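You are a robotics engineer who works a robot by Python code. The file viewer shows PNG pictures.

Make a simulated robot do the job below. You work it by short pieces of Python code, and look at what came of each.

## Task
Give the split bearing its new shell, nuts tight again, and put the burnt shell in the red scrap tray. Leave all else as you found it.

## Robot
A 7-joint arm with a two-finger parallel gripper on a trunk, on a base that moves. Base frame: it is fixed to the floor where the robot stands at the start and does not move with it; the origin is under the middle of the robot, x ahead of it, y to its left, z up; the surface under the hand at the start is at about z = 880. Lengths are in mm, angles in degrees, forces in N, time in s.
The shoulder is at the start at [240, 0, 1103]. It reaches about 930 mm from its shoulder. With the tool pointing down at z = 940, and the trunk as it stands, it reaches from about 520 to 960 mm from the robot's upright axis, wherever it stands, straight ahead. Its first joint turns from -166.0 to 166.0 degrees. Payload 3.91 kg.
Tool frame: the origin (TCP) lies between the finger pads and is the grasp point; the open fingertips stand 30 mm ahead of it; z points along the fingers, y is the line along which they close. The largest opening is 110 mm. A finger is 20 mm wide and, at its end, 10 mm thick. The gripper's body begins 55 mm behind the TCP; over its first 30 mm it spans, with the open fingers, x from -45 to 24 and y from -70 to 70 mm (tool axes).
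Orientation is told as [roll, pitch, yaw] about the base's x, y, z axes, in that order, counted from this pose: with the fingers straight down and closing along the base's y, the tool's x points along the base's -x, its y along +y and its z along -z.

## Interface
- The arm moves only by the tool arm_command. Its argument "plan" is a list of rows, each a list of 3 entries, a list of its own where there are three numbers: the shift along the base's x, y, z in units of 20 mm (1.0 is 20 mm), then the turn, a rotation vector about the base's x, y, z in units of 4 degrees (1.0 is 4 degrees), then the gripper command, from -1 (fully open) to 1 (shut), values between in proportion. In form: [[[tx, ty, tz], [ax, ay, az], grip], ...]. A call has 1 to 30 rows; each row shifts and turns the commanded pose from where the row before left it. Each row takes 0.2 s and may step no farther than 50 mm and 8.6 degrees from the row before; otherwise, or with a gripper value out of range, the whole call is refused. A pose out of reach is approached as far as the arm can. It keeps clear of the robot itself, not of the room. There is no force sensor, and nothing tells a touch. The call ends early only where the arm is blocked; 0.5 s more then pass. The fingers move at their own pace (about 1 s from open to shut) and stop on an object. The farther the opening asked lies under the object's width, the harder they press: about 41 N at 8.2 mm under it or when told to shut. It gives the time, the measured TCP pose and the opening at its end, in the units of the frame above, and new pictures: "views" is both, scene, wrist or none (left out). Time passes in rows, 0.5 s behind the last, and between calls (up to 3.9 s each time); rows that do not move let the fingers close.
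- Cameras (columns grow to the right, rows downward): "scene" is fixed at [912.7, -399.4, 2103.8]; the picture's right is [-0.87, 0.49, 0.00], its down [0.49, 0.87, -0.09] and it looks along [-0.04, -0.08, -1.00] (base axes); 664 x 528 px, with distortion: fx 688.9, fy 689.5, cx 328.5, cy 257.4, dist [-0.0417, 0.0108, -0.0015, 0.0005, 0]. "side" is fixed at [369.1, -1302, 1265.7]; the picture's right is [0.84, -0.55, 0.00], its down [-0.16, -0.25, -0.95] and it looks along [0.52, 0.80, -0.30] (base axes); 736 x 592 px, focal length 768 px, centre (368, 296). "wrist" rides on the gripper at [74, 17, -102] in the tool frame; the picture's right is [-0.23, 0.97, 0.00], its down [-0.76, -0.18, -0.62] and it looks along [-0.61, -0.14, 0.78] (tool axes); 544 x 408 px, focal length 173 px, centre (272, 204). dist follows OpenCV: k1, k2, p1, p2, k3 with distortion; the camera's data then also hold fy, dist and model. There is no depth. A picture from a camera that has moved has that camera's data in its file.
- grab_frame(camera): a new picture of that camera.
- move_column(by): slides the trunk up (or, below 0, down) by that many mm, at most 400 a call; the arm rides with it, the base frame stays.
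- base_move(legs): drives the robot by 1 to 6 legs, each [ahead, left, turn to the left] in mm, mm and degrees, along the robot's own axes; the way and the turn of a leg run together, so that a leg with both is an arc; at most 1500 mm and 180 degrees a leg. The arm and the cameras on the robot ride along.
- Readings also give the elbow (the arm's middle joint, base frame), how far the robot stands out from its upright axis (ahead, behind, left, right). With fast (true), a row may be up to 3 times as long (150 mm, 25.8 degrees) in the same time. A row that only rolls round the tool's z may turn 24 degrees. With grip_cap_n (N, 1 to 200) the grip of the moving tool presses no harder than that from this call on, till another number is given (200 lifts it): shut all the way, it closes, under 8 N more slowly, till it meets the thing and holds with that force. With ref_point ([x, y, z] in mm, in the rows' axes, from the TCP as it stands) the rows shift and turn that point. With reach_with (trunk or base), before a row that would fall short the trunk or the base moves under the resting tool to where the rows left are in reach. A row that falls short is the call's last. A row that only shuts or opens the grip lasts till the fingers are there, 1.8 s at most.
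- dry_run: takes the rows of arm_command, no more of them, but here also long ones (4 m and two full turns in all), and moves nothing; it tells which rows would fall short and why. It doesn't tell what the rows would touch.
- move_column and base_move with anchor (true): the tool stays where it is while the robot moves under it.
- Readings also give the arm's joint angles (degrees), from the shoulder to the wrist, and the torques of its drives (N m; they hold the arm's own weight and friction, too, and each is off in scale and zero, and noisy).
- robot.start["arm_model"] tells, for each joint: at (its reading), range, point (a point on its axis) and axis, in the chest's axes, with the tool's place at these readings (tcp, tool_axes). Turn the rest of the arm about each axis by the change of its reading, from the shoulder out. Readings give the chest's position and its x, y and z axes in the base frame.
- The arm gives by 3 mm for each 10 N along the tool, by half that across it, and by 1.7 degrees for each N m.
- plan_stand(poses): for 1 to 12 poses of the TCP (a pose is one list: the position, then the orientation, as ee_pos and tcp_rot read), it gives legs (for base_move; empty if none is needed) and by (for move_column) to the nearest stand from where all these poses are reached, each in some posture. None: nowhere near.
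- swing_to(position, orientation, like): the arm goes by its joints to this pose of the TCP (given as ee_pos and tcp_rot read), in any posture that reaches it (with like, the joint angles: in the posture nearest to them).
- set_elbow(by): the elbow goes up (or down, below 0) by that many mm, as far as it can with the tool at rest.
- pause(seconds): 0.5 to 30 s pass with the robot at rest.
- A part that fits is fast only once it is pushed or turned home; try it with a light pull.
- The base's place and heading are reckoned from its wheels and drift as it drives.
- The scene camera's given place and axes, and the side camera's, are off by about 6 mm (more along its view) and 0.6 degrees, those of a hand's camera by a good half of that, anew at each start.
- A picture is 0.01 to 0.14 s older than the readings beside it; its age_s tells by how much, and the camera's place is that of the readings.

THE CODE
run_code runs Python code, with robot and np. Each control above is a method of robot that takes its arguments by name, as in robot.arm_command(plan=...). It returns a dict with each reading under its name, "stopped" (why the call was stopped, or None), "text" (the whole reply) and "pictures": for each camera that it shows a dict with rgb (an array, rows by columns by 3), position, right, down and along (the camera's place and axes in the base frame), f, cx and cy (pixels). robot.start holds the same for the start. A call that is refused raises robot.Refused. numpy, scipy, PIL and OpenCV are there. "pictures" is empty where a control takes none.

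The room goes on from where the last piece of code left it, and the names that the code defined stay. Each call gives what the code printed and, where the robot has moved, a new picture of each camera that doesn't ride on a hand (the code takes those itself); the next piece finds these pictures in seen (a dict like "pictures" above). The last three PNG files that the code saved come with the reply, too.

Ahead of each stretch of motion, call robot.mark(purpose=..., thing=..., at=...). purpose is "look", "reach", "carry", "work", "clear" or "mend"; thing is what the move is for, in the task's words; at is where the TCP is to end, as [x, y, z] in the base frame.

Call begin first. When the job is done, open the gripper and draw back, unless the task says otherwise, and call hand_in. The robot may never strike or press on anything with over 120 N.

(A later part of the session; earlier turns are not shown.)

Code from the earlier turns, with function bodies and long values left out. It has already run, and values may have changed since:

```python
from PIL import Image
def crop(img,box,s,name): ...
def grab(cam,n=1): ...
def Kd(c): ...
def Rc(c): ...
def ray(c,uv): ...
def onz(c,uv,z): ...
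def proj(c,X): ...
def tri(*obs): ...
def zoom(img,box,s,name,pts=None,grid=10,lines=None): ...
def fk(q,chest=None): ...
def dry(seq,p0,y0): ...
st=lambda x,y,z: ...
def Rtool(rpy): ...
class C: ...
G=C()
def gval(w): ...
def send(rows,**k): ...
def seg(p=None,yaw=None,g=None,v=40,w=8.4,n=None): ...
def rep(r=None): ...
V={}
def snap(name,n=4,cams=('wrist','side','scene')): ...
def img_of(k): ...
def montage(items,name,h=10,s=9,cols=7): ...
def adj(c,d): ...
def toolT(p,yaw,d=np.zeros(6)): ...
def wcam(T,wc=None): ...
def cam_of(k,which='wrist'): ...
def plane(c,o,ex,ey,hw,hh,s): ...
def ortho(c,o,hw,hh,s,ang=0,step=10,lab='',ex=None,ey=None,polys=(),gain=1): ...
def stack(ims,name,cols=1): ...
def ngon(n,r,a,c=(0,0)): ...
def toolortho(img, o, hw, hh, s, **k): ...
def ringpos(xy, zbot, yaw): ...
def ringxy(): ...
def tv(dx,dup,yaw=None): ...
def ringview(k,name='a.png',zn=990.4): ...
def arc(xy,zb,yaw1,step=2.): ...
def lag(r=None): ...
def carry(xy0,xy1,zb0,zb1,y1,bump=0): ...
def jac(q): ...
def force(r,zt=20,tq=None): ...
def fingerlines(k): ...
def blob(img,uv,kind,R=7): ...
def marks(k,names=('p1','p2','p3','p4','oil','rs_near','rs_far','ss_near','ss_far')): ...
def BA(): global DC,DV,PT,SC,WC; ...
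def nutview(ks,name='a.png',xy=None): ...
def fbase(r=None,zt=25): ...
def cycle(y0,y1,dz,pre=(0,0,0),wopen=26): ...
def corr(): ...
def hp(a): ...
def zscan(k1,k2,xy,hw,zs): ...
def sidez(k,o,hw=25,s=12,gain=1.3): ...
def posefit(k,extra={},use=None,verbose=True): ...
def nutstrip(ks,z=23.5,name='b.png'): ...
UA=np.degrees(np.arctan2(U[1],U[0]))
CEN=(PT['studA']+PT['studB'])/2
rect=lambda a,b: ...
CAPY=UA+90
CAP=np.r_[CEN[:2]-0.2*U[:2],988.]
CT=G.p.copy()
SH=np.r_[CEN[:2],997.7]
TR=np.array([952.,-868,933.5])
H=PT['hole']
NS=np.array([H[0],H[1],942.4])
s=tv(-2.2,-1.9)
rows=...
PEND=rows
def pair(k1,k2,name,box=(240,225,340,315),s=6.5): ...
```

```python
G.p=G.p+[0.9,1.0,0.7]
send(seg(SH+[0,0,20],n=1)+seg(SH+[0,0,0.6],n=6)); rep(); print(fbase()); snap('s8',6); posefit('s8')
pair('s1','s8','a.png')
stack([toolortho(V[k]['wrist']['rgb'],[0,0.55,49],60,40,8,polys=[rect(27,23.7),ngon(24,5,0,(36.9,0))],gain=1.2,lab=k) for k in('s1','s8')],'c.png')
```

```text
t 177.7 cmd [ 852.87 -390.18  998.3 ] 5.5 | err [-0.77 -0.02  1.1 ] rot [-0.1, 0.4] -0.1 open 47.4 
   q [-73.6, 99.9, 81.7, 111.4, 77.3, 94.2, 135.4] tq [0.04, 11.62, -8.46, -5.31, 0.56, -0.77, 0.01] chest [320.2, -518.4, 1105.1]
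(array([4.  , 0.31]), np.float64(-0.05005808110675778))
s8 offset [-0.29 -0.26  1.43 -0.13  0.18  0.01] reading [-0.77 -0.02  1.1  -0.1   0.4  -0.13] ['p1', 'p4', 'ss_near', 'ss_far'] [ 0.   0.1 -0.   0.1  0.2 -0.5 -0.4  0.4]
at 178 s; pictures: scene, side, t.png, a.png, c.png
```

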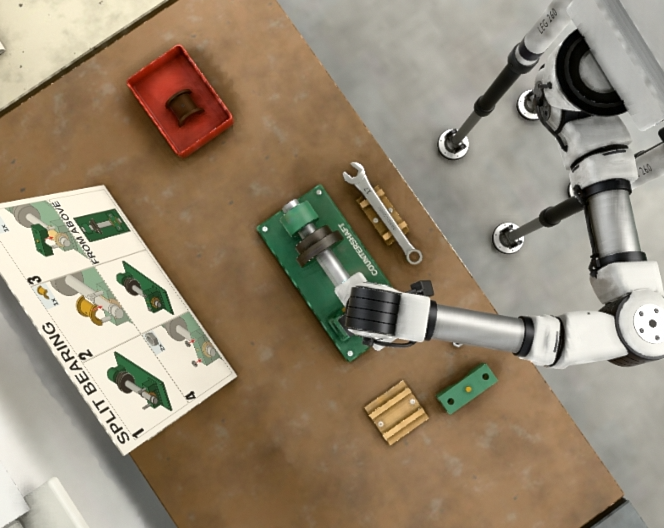

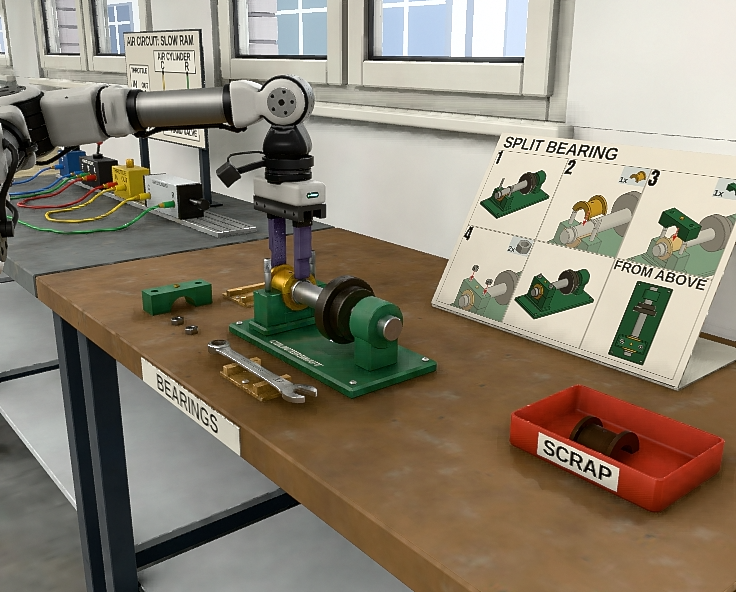

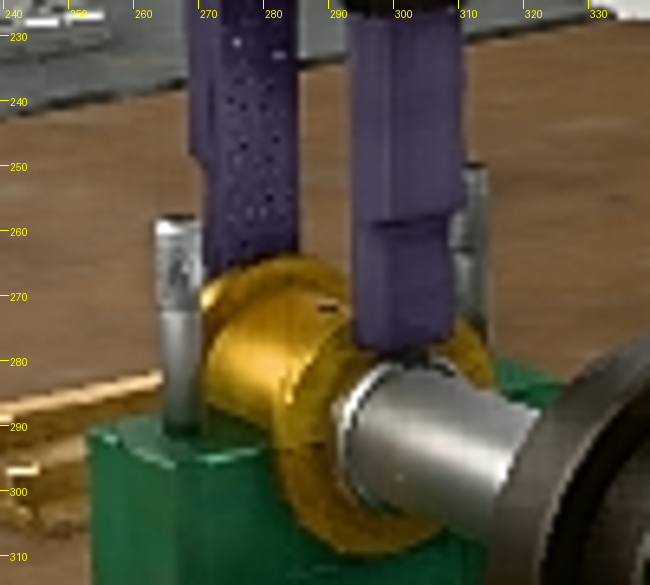

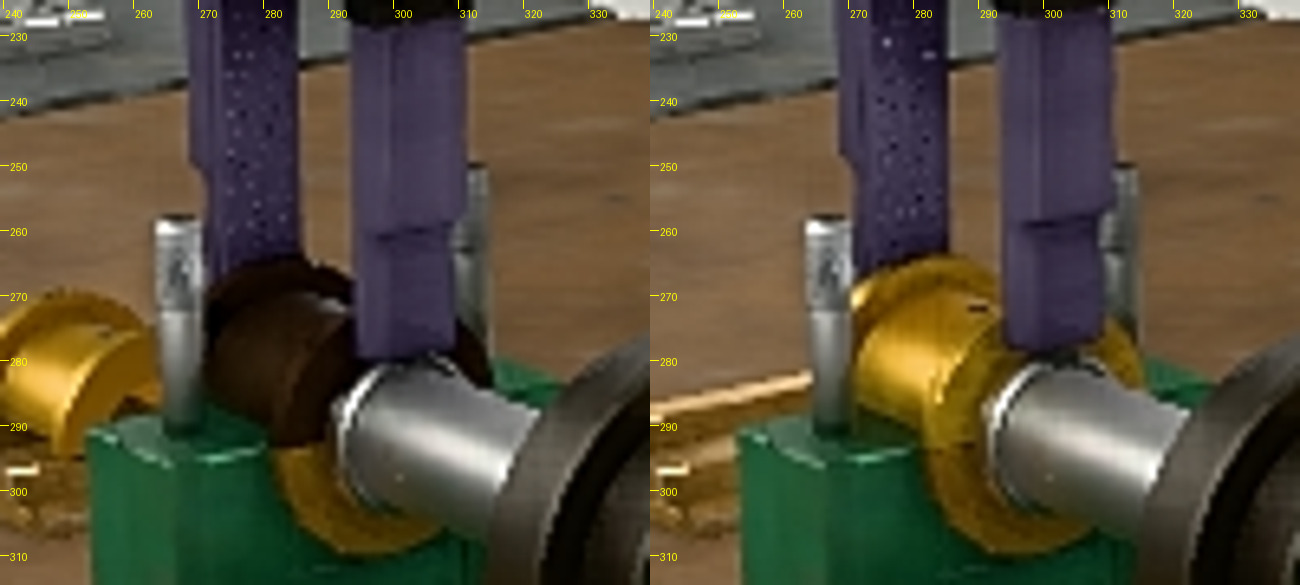

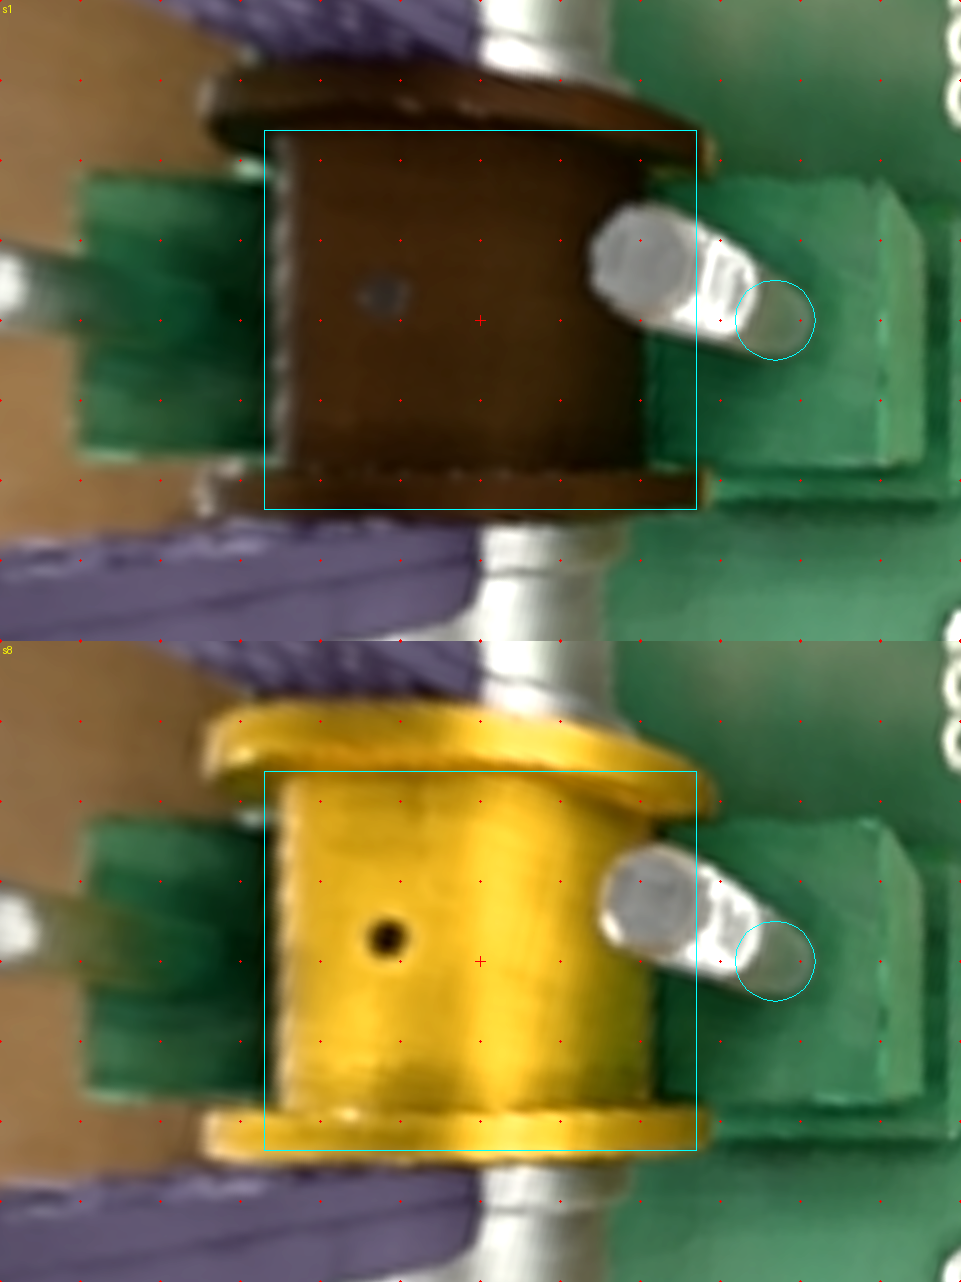

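```python
robot.mark(purpose='work',thing='press the new shell home',at=list(SH))
send(seg(G.p+[-0.5,0,-1.5],n=2)); rep(); print(fbase()); snap('s9',6)
robot.mark(purpose='clear',thing='new shell',at=list(SH+[0,0,45]))
send(seg(g=62)); rep(); snap('s10',6); posefit('s10')
pair('s9','s10','a.png')
stack([ortho(cam_of(k),[CEN[0],CEN[1],970.3],60,35,8,ang=UA,polys=[rect(14,23.7)],lab=k) for k in('s0','s10')],'c.png')
```

```text
t 178.2 cmd [ 852.37 -390.18  996.8 ] 5.5 | err [-0.67 -0.02  2.4 ] rot [-0.2, 0.1] -0.0 open 47.4 
   q [-73.7, 99.8, 81.7, 111.6, 77.6, 94.0, 135.3] tq [-0.11, 10.46, -6.92, -3.85, 0.0, -0.39, -0.09] chest [319.8, -518.6, 1105.3]
(array([ 1.16, -0.57]), np.float64(0.049967105914796646))
t 179.0 cmd [ 852.37 -390.18  996.8 ] 5.5 | err [ 1.03 -0.32 -0.  ] rot [-0.2, 0.1] -0.0 open 62.1 
   q [-73.8, 99.7, 81.8, 111.7, 77.7, 93.8, 135.2] tq [0.29, 11.09, -8.17, -4.14, -0.18, -0.22, -0.04] chest [320.2, -518.5, 1105.1]
s10 offset [ 0.49 -0.32  0.92 -0.12  0.21  0.09] reading [ 1.03 -0.32 -0.   -0.2   0.1  -0.03] ['p1', 'p4', 'rs_far', 'ss_near', 'ss_far'] [ 0.1  0.   0.1  0.2 -0.2 -0.1  0.2 -0.6 -0.3  0.4]
at 179 s; pictures: scene, side, t.png, a.png, c.png
```

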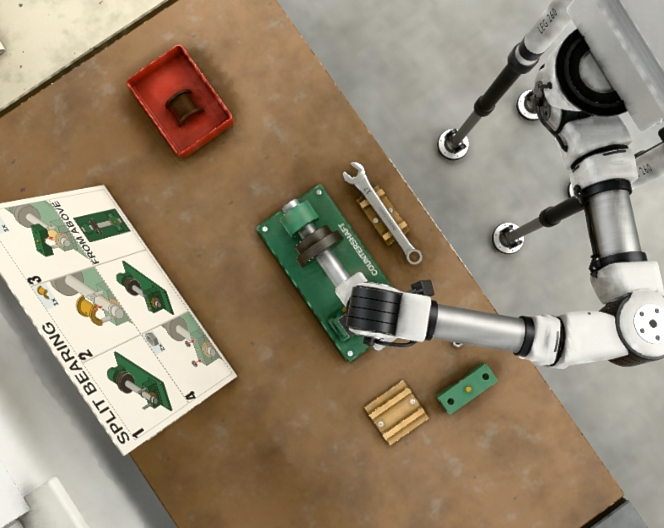

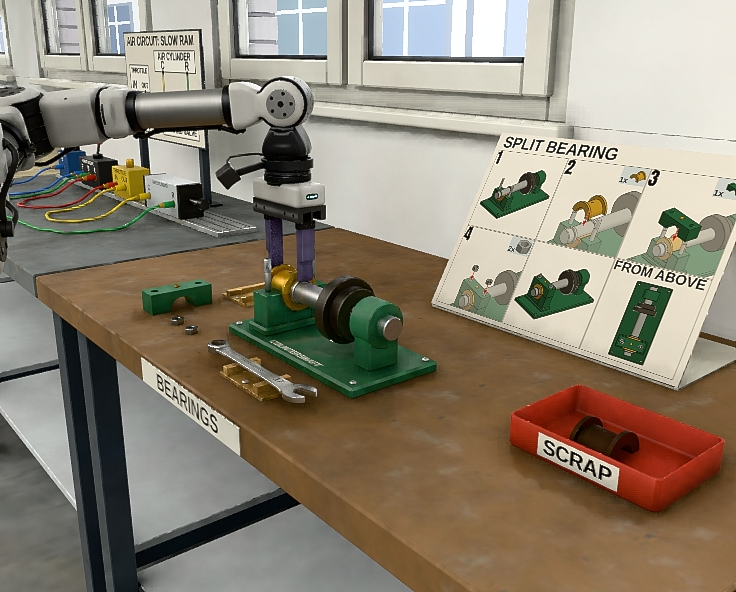

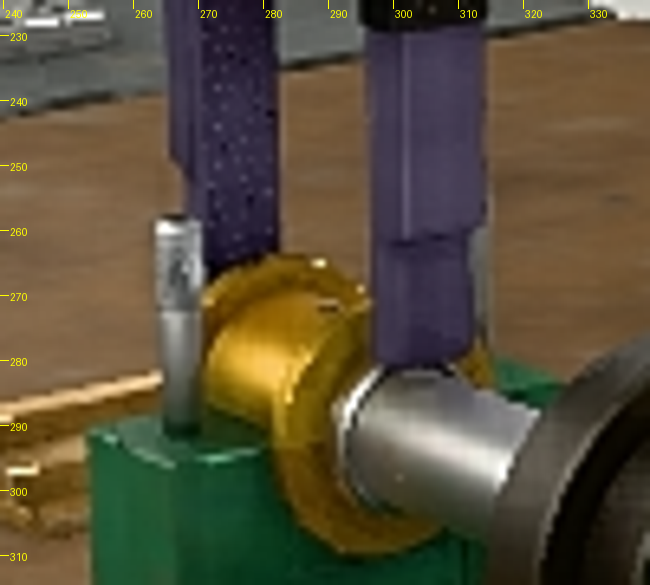

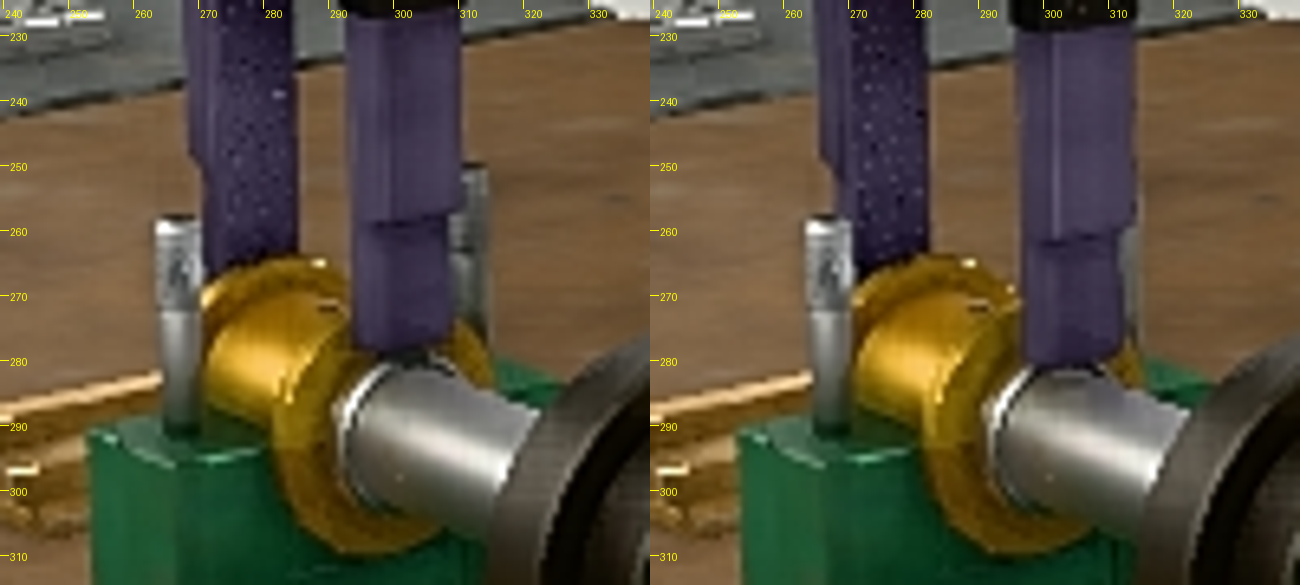

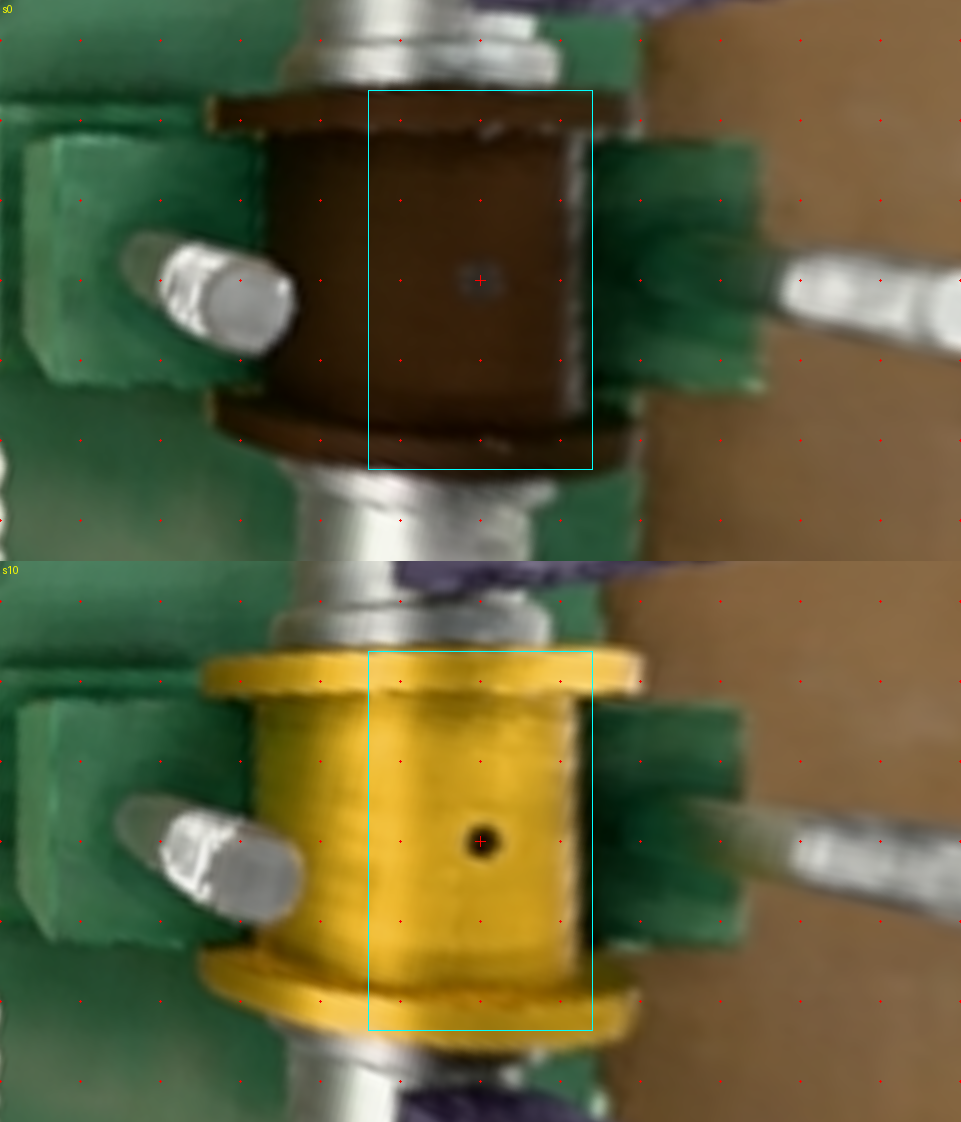

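```python
G.p=G.p+[0.4,0.1,0.7]
robot.mark(purpose='reach',thing='bearing cap',at=list(CT))
rows=seg(G.p+[0,0,20],n=1)+seg(SH+[0,0,46],n=1)+seg([835,-345,1050],25,w=24,n=2)+seg([775,-215,1015],85,110,w=24,n=4)+seg([CT[0],CT[1],975],CAPY,n=2)+seg([CT[0],CT[1],954],n=1)
send(rows,fast=True); rep(); snap('c6',6); posefit('c6')
stack([toolortho(V[k]['wrist']['rgb'],[0,0.55,V[k]['p'][2]-913.7],40,72,6,polys=[rect(18,51),ngon(24,6,0,(0,36.9)),ngon(24,6,0,(0,-36.9))],lab=k) for k in('c5','c6')],'b.png',2)
zoom(V['c6']['side'],(115,215,235,335),9,'a.png',lines=fingerlines('c6'))
```

```text
t 181.6 cmd [ 759.8 -185.7  954. ] 95.5 | err [ 0.5 -1.3 -3.1] rot [0.1, 0.2] -0.2 open 110.3 
   q [-99.3, 101.4, 90.3, 108.4, 79.1, 86.1, 75.7] tq [0.14, 12.27, -8.75, -4.12, -0.07, -0.06, -0.04] chest [320.7, -517.6, 1103.8]
c6 offset [ 0.33 -1.78 -2.92  0.03  0.02 -0.21] reading [ 0.5  -1.3  -3.1   0.1   0.2  -0.23] ['ss_near', 'ss_far'] [ 0.7 -0.1 -0.5  0.1]
at 182 s; pictures: scene, side, b.png, a.png
```

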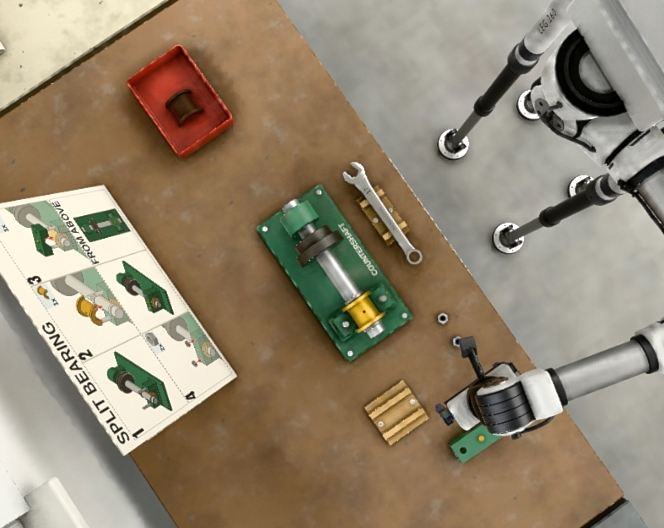

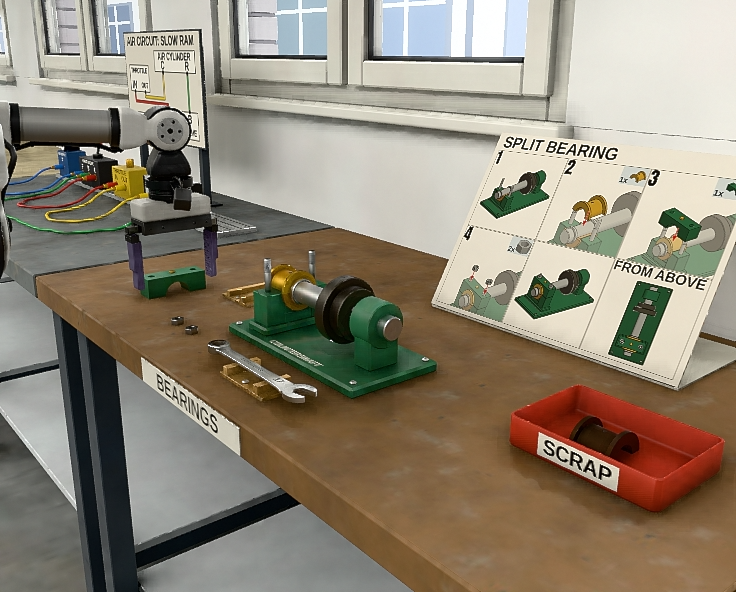

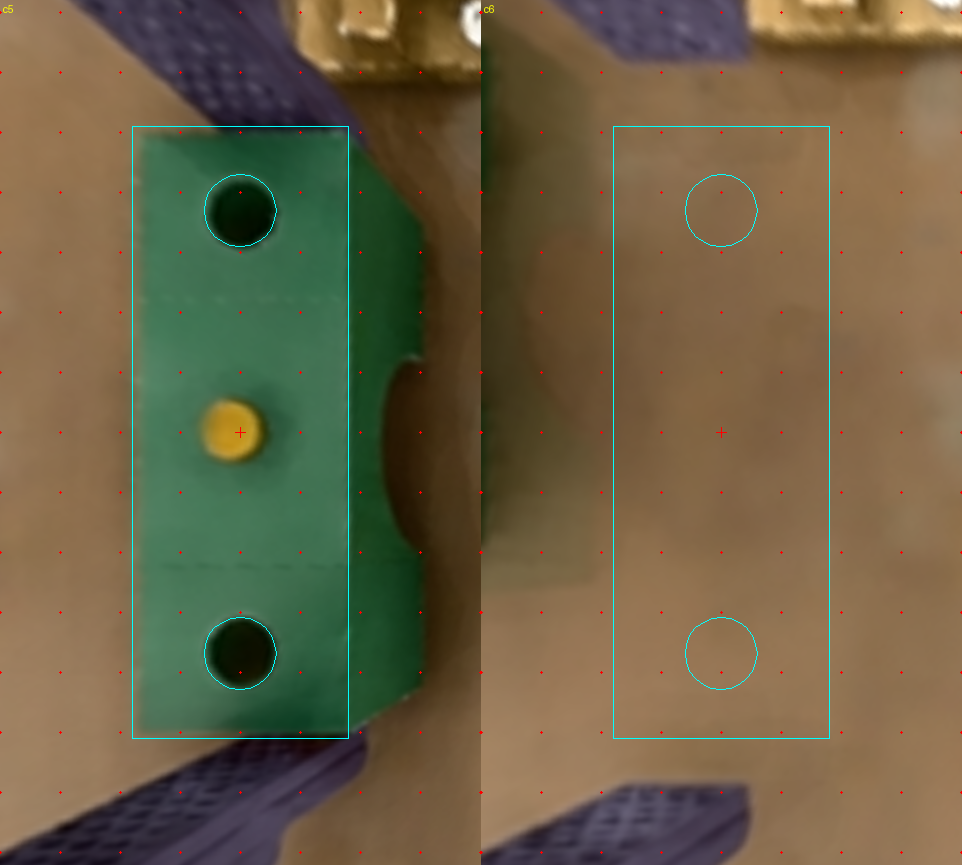

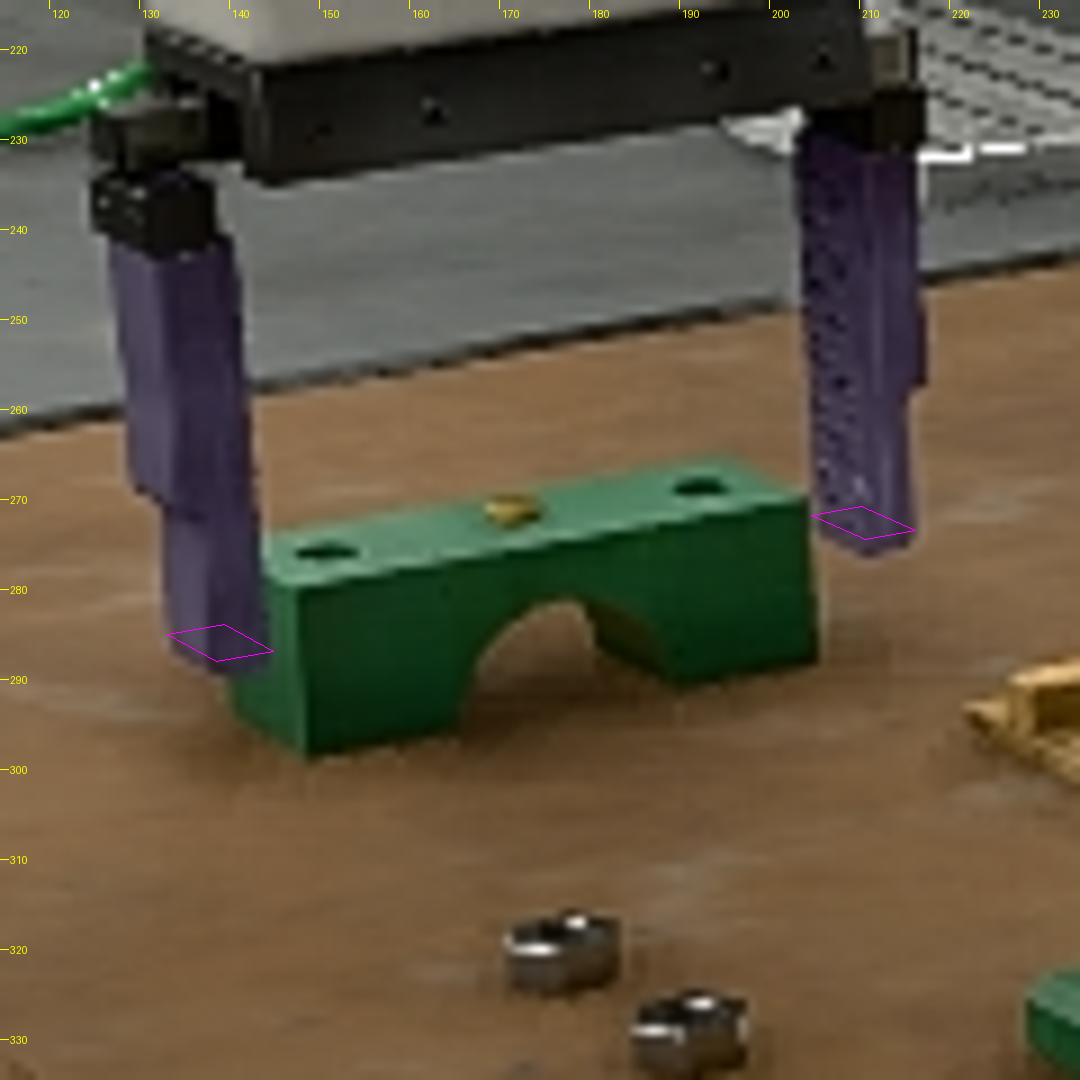

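```python
Sx=grab('scene',8); Dx=grab('side',8)
print(tri((SC,(481.3,438.2)),(DC,(171.6,271.0))))
cx=dict(SC,rgb=Sx['rgb'])
stack([ortho(cx,[780,-140,914],90,90,5,ang=0,step=10,lab='now'),ortho(cam_of('s10','scene'),[780,-140,914],90,90,5,ang=0,step=10,lab='before')],'a.png')
d=np.abs(Sx['rgb'].astype(int)-V['s10']['scene']['rgb'].astype(int)).max(2); zoom(np.clip(d*3,0,255).astype(np.uint8),(0,0,664,528),1.6,'b.png',grid=0)
zoom(V['c6']['wrist'],(0,0,544,300),2.4,'c.png',grid=50)
```

```text
(array([ 781.6, -103.1,  914.2]), [0.6, 0.6])
at 182 s; pictures: a.png, b.png, c.png
```

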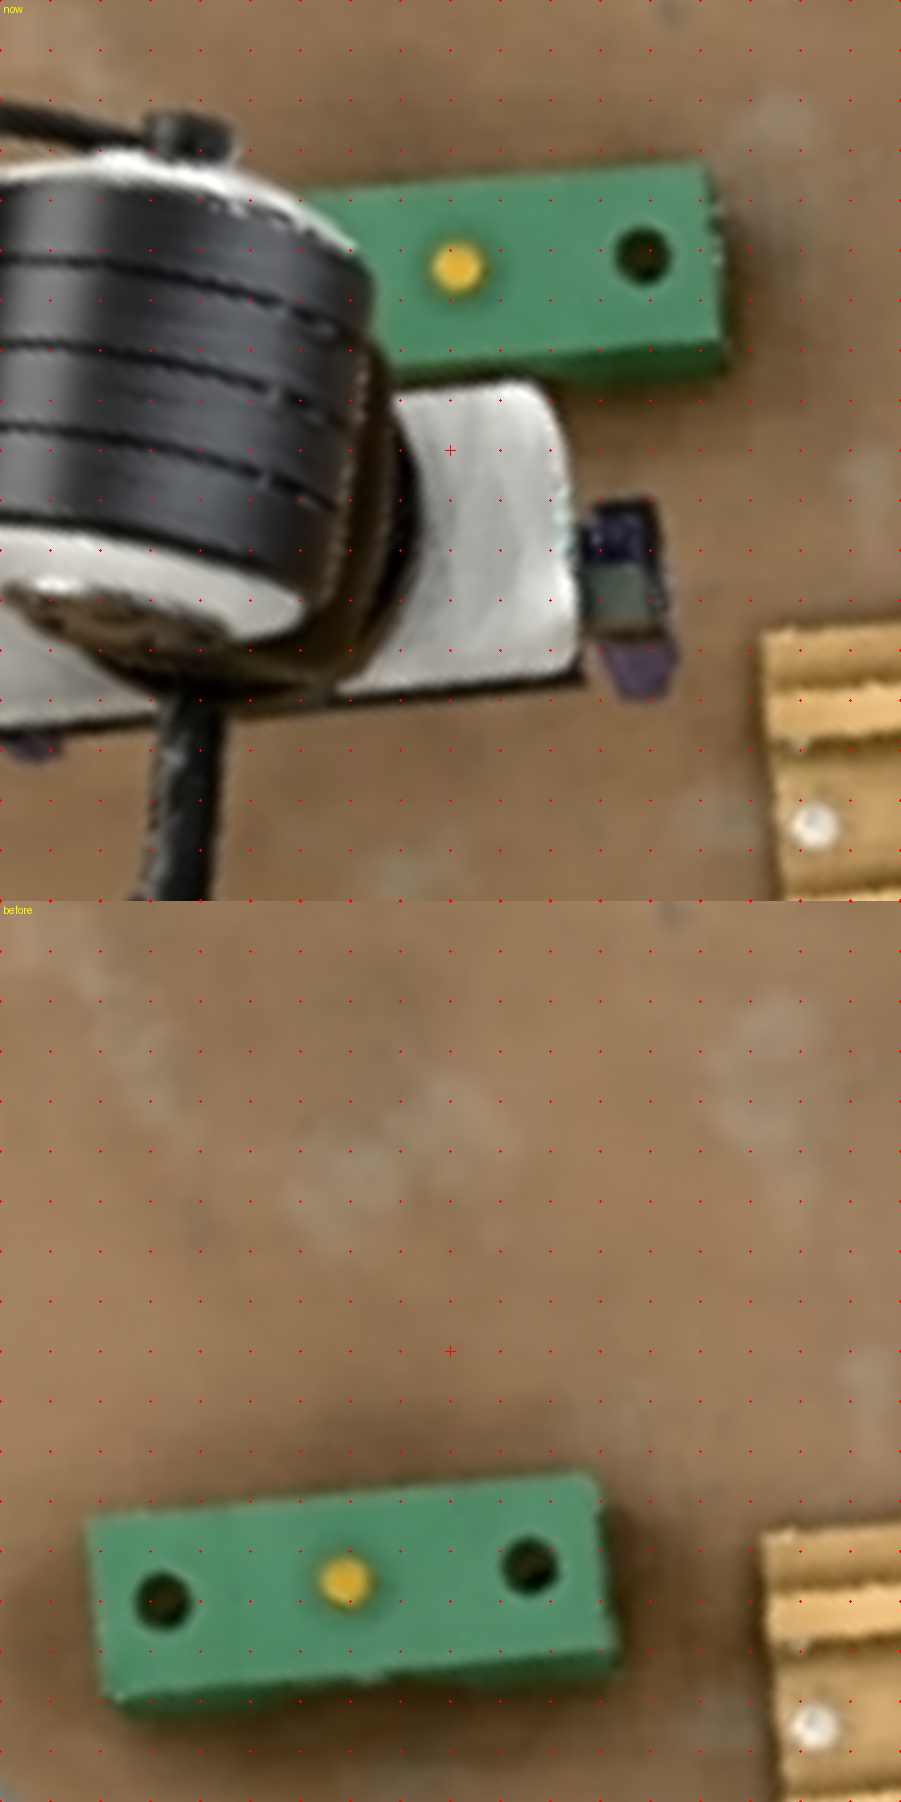

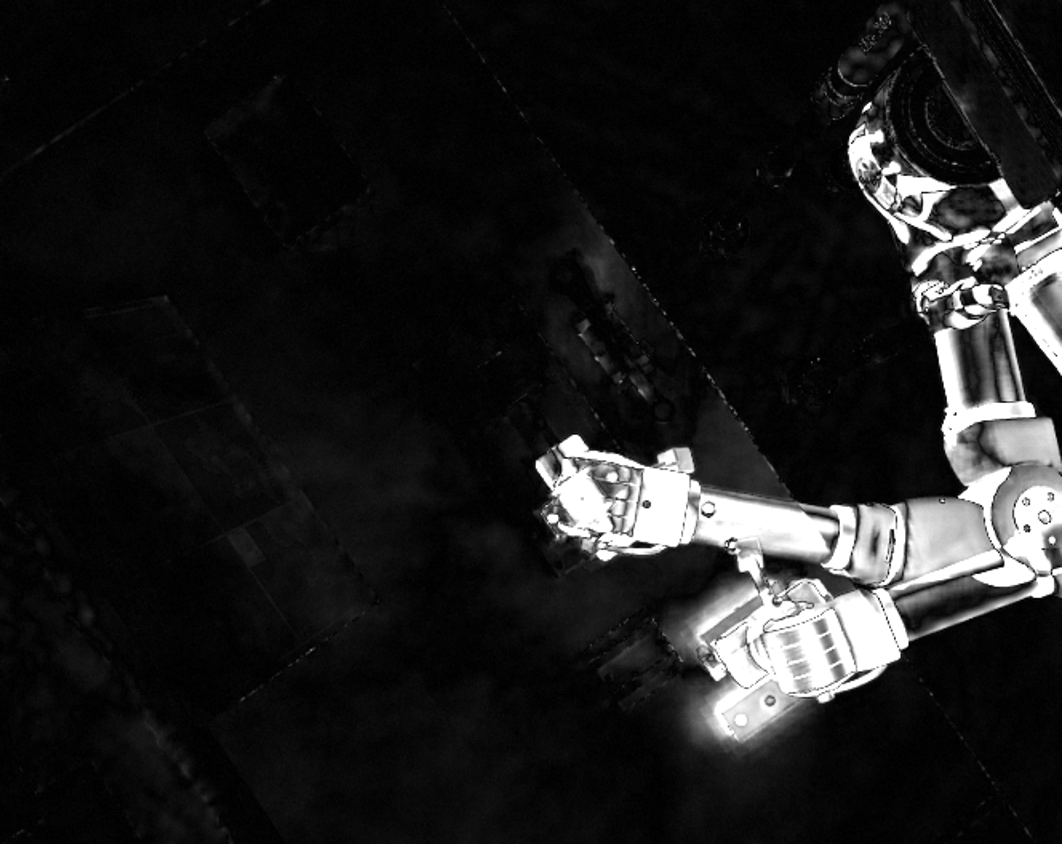

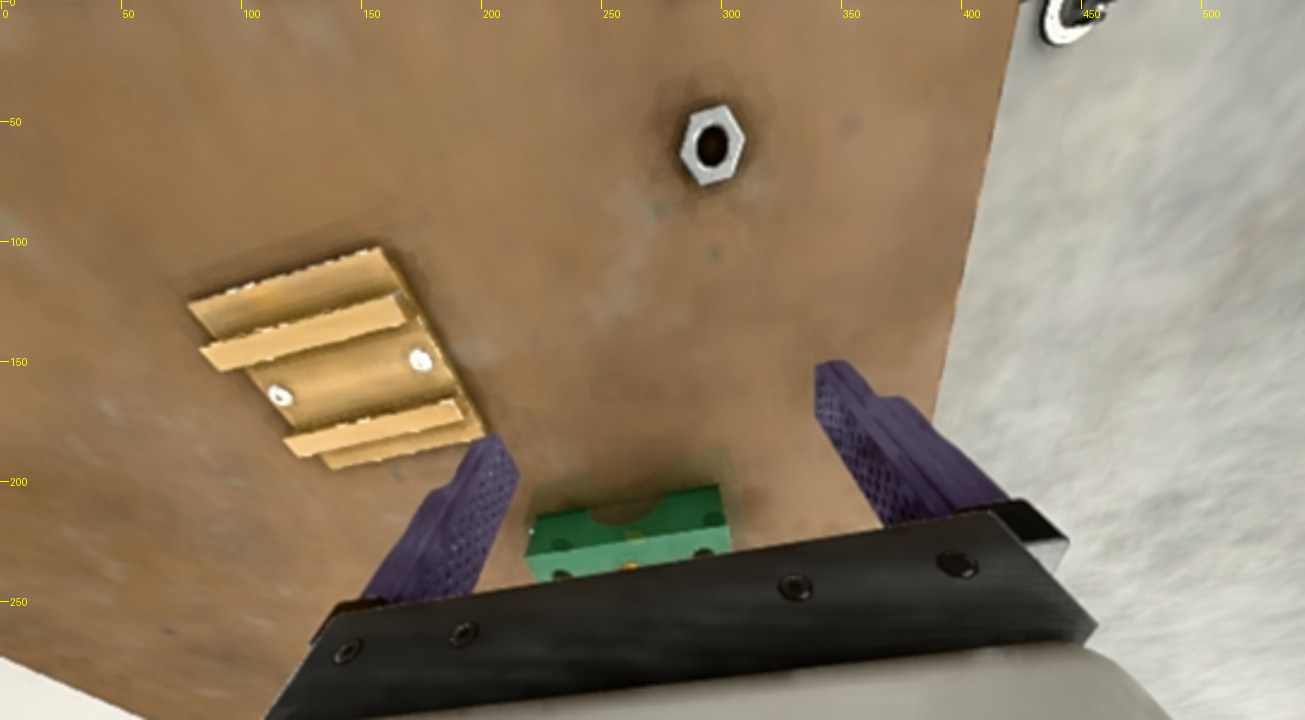

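```python
G.p=G.p+[0,-1.6,-2.6]
C2=np.array([781.4,-103.4,920.])
robot.mark(purpose='mend',thing='bearing cap at its new place',at=list(C2))
send(seg([772,-135,962],94.5,n=2)+seg([C2[0],C2[1],955],93.8,n=1)); rep(); robot.pause(seconds=.5); snap('c7',6); posefit('c7')
def capview(ks,name='b.png',z=None):
    stack([toolortho(V[k]['wrist']['rgb'],[0,0.55,(V[k]['p'][2]-913.7) if z is None else z],30,64,8,polys=[rect(18,51),ngon(24,6,0,(0,36.9)),ngon(24,6,0,(0,-36.9))],lab=k,step=5) for k in ks],name,len(ks))
capview(['c5','c7'])
zoom(V['c7']['side'],(115,205,235,325),9,'a.png',lines=fingerlines('c7'))
```

```text
t 182.8 cmd [ 781.4 -103.4  955. ] 93.8 | err [1.1 1.2 0.3] rot [0.3, 0.4] 0.1 open 110.3 
   q [-94.8, 100.1, 91.7, 90.6, 79.5, 88.5, 90.4] tq [0.09, 14.08, -8.59, -4.03, -0.09, -0.14, -0.04] chest [320.9, -517.4, 1103.8]
c7 offset [1.1  1.2  0.3  0.15 0.2  0.05] reading [1.1 1.2 0.3 0.3 0.4 0.1] [] []
at 183 s; pictures: scene, side, b.png, a.png
```

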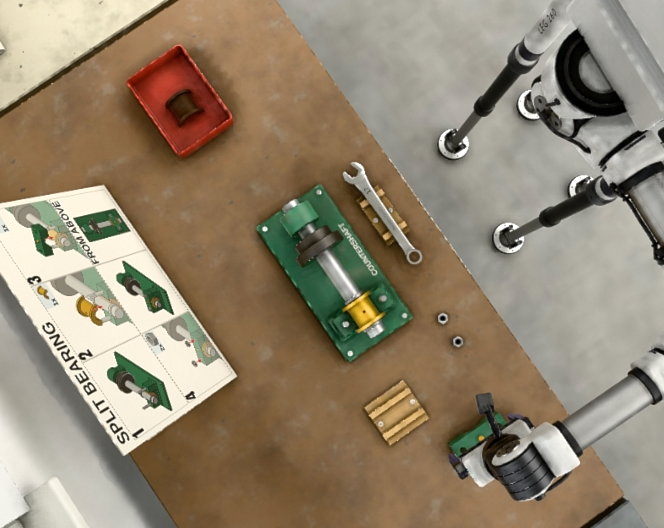

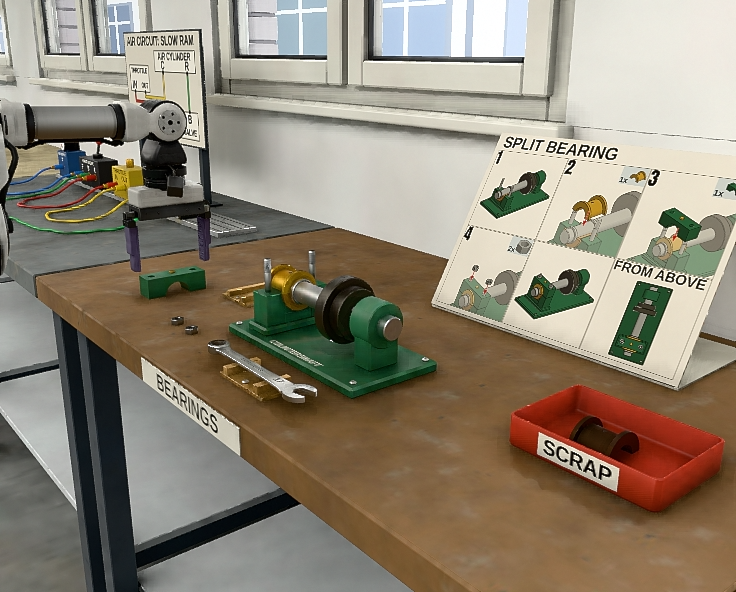

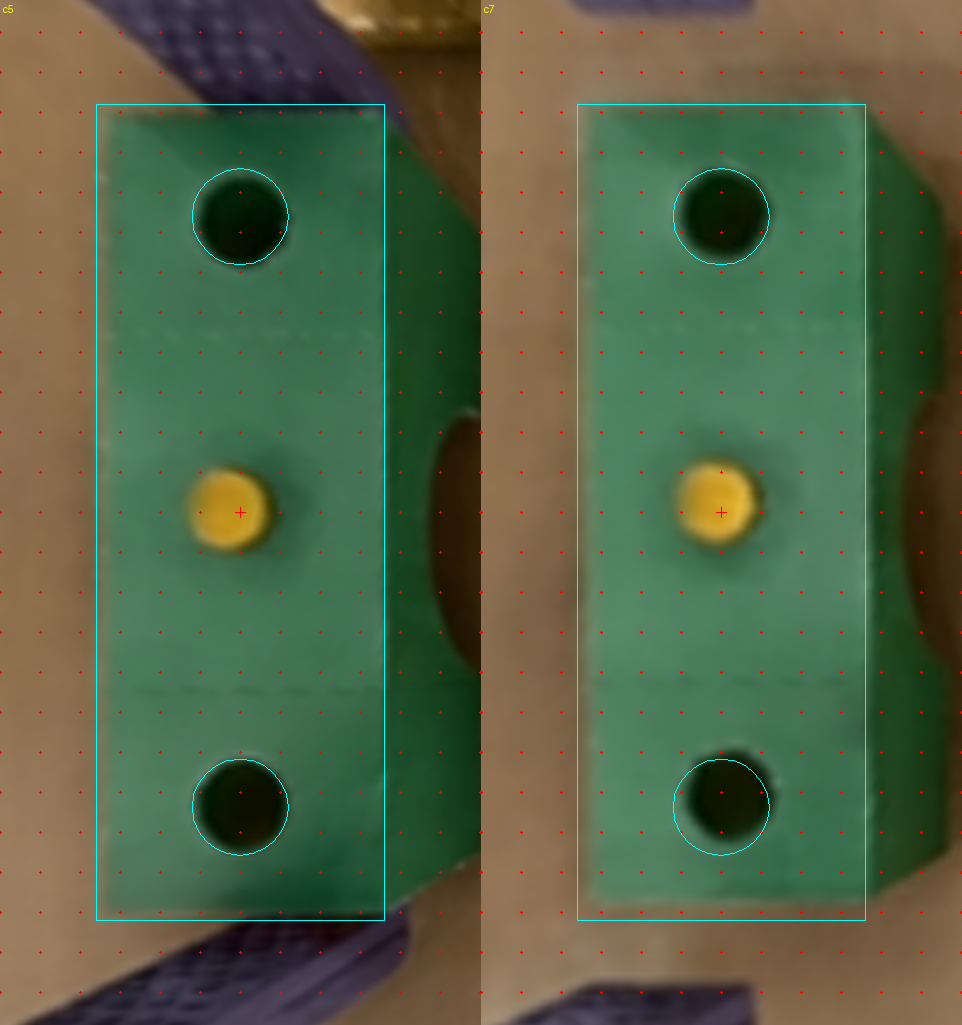

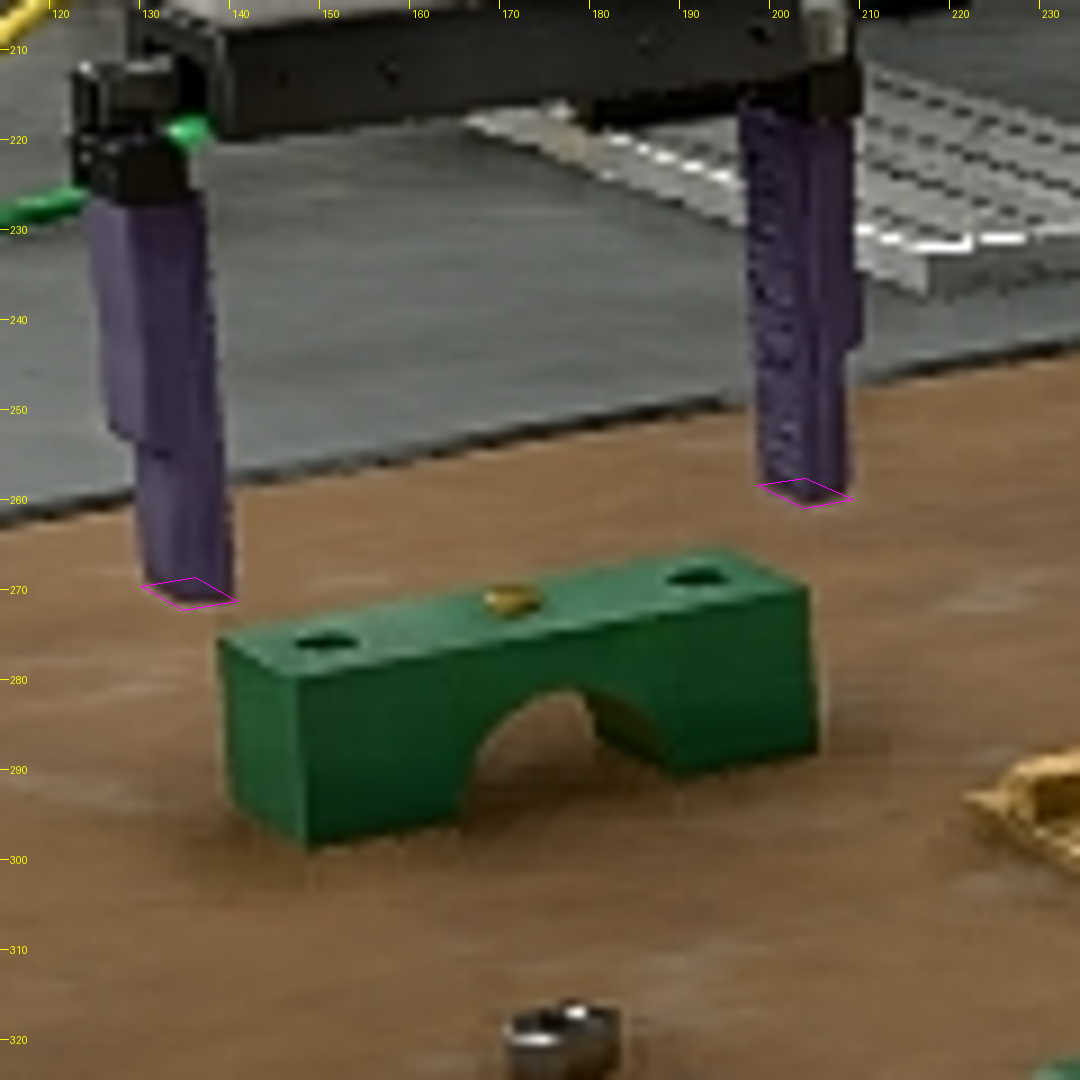

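```python
s=tv(0.1,1.0); G.p=G.p+[0,0,0.6]; C2=np.r_[G.p[:2]+s,920.]
robot.mark(purpose='reach',thing='bearing cap',at=list(C2))
send(seg(C2+[0,0,14],94.6,n=1)+seg(C2,n=2)+seg(g=0)); rep(); print(fbase()); snap('c8',6)
capview(['c1','c8'],z=6.3)
```

```text
t 185.6 cmd [ 782.4  -103.43  920.  ] 94.6 | err [2.2  2.53 0.6 ] rot [0.1, 0.2] -0.1 open 102.0 
   q [-94.7, 97.7, 94.3, 91.3, 82.2, 85.7, 89.3] tq [1.31, 14.57, -9.04, -4.65, -0.22, 0.17, 0.02] chest [320.6, -517.6, 1103.8]
(array([-1.12, -0.75]), np.float64(-0.05995961987512028))
at 186 s; pictures: scene, side, b.png
```

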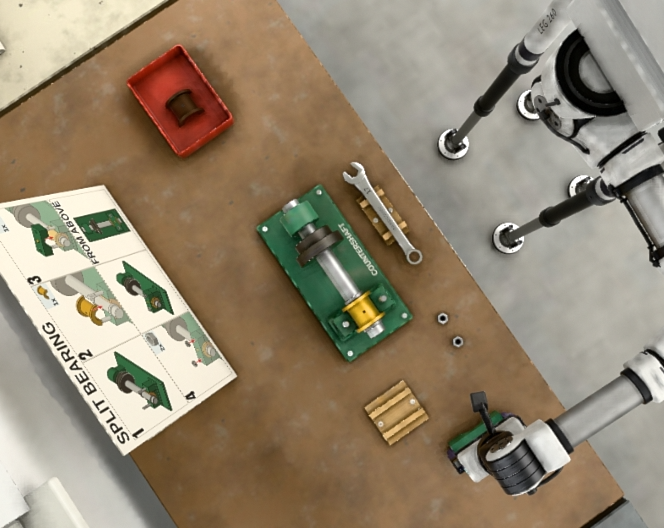

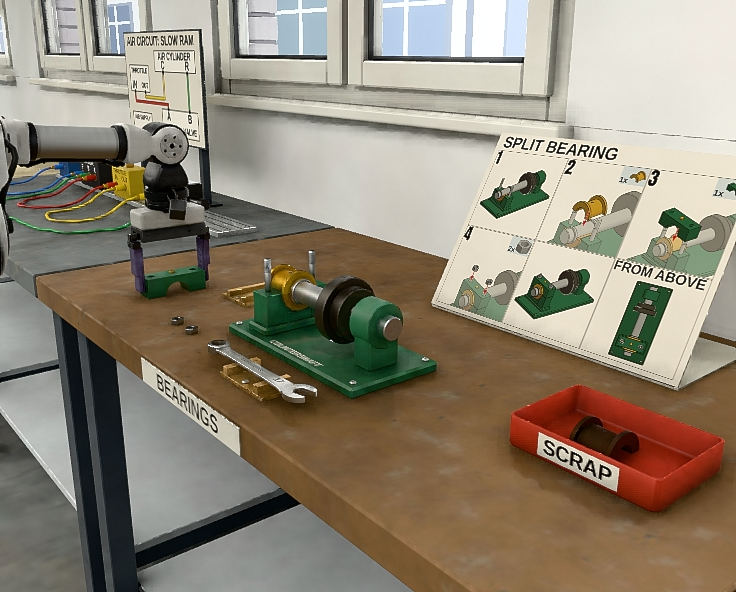

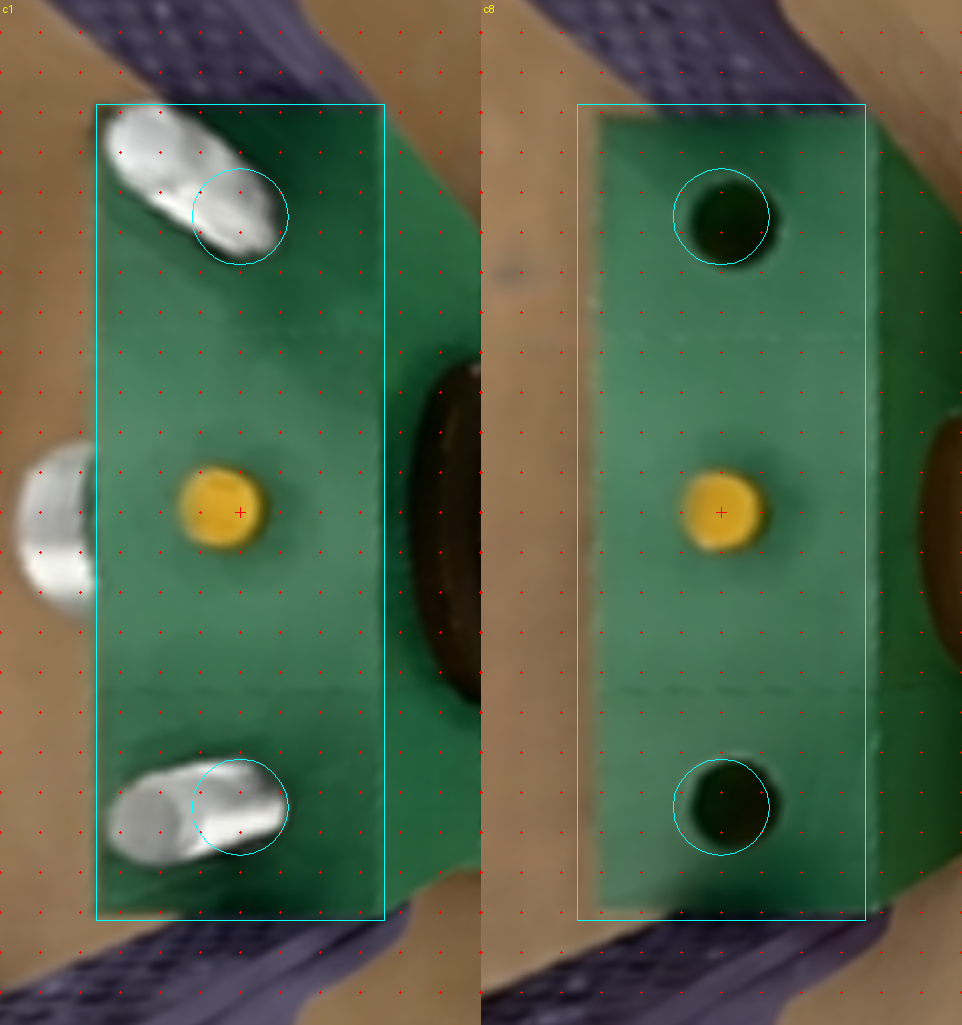

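```python
G.p=G.p+[1.3,1.6,0.7]
CAP2=CAP.copy(); CAP2[:2]-=tv(0.7,0,CAPY)
robot.mark(purpose='carry',thing='bearing cap onto the studs',at=list(CAP2+[0,0,1.5]))
rows=seg(G.p+[0,0,15],n=1)+seg([790,-135,990],95,n=2)+seg([820,-250,1050],CAPY,n=3)+seg([848,-370,1056],n=3)+seg(CAP2+[0,0,60],n=1)+seg(CAP2+[0,0,54],n=1)
send(rows); rep(); robot.pause(seconds=.5); snap('c9',8); posefit('c9'); posefit('c3')
pair('c3','c9','a.png',box=(240,210,340,290))
capview(['c3','c9'],z=7)
zoom(V['c9']['wrist'],(150,0,450,240),4,'c.png',grid=50)
```

```text
t 188.2 cmd [ 852.6 -389.5 1042. ] 95.5 | err [-0.1  0.2 -1.7] rot [0.3, 0.1] 0.1 open 102.0 
   q [-74.7, 109.2, 81.7, 109.5, 68.9, 91.2, 47.7] tq [1.06, 11.85, -10.39, -7.58, -0.14, -0.13, 0.09] chest [321.0, -517.5, 1103.5]
c9 offset [-0.52 -0.01 -2.05  0.03  0.14  0.09] reading [-0.1   0.2  -1.7   0.3   0.1   0.07] ['ss_far'] [ 0.2 -0.3]
c3 offset [ 0.52 -1.72  0.84 -0.08  0.15 -0.06] reading [ 0.93 -1.51  1.2   0.1   0.1  -0.23] ['ss_far'] [ 0.2 -0.3]
at 189 s; pictures: scene, side, a.png, b.png, c.png
```

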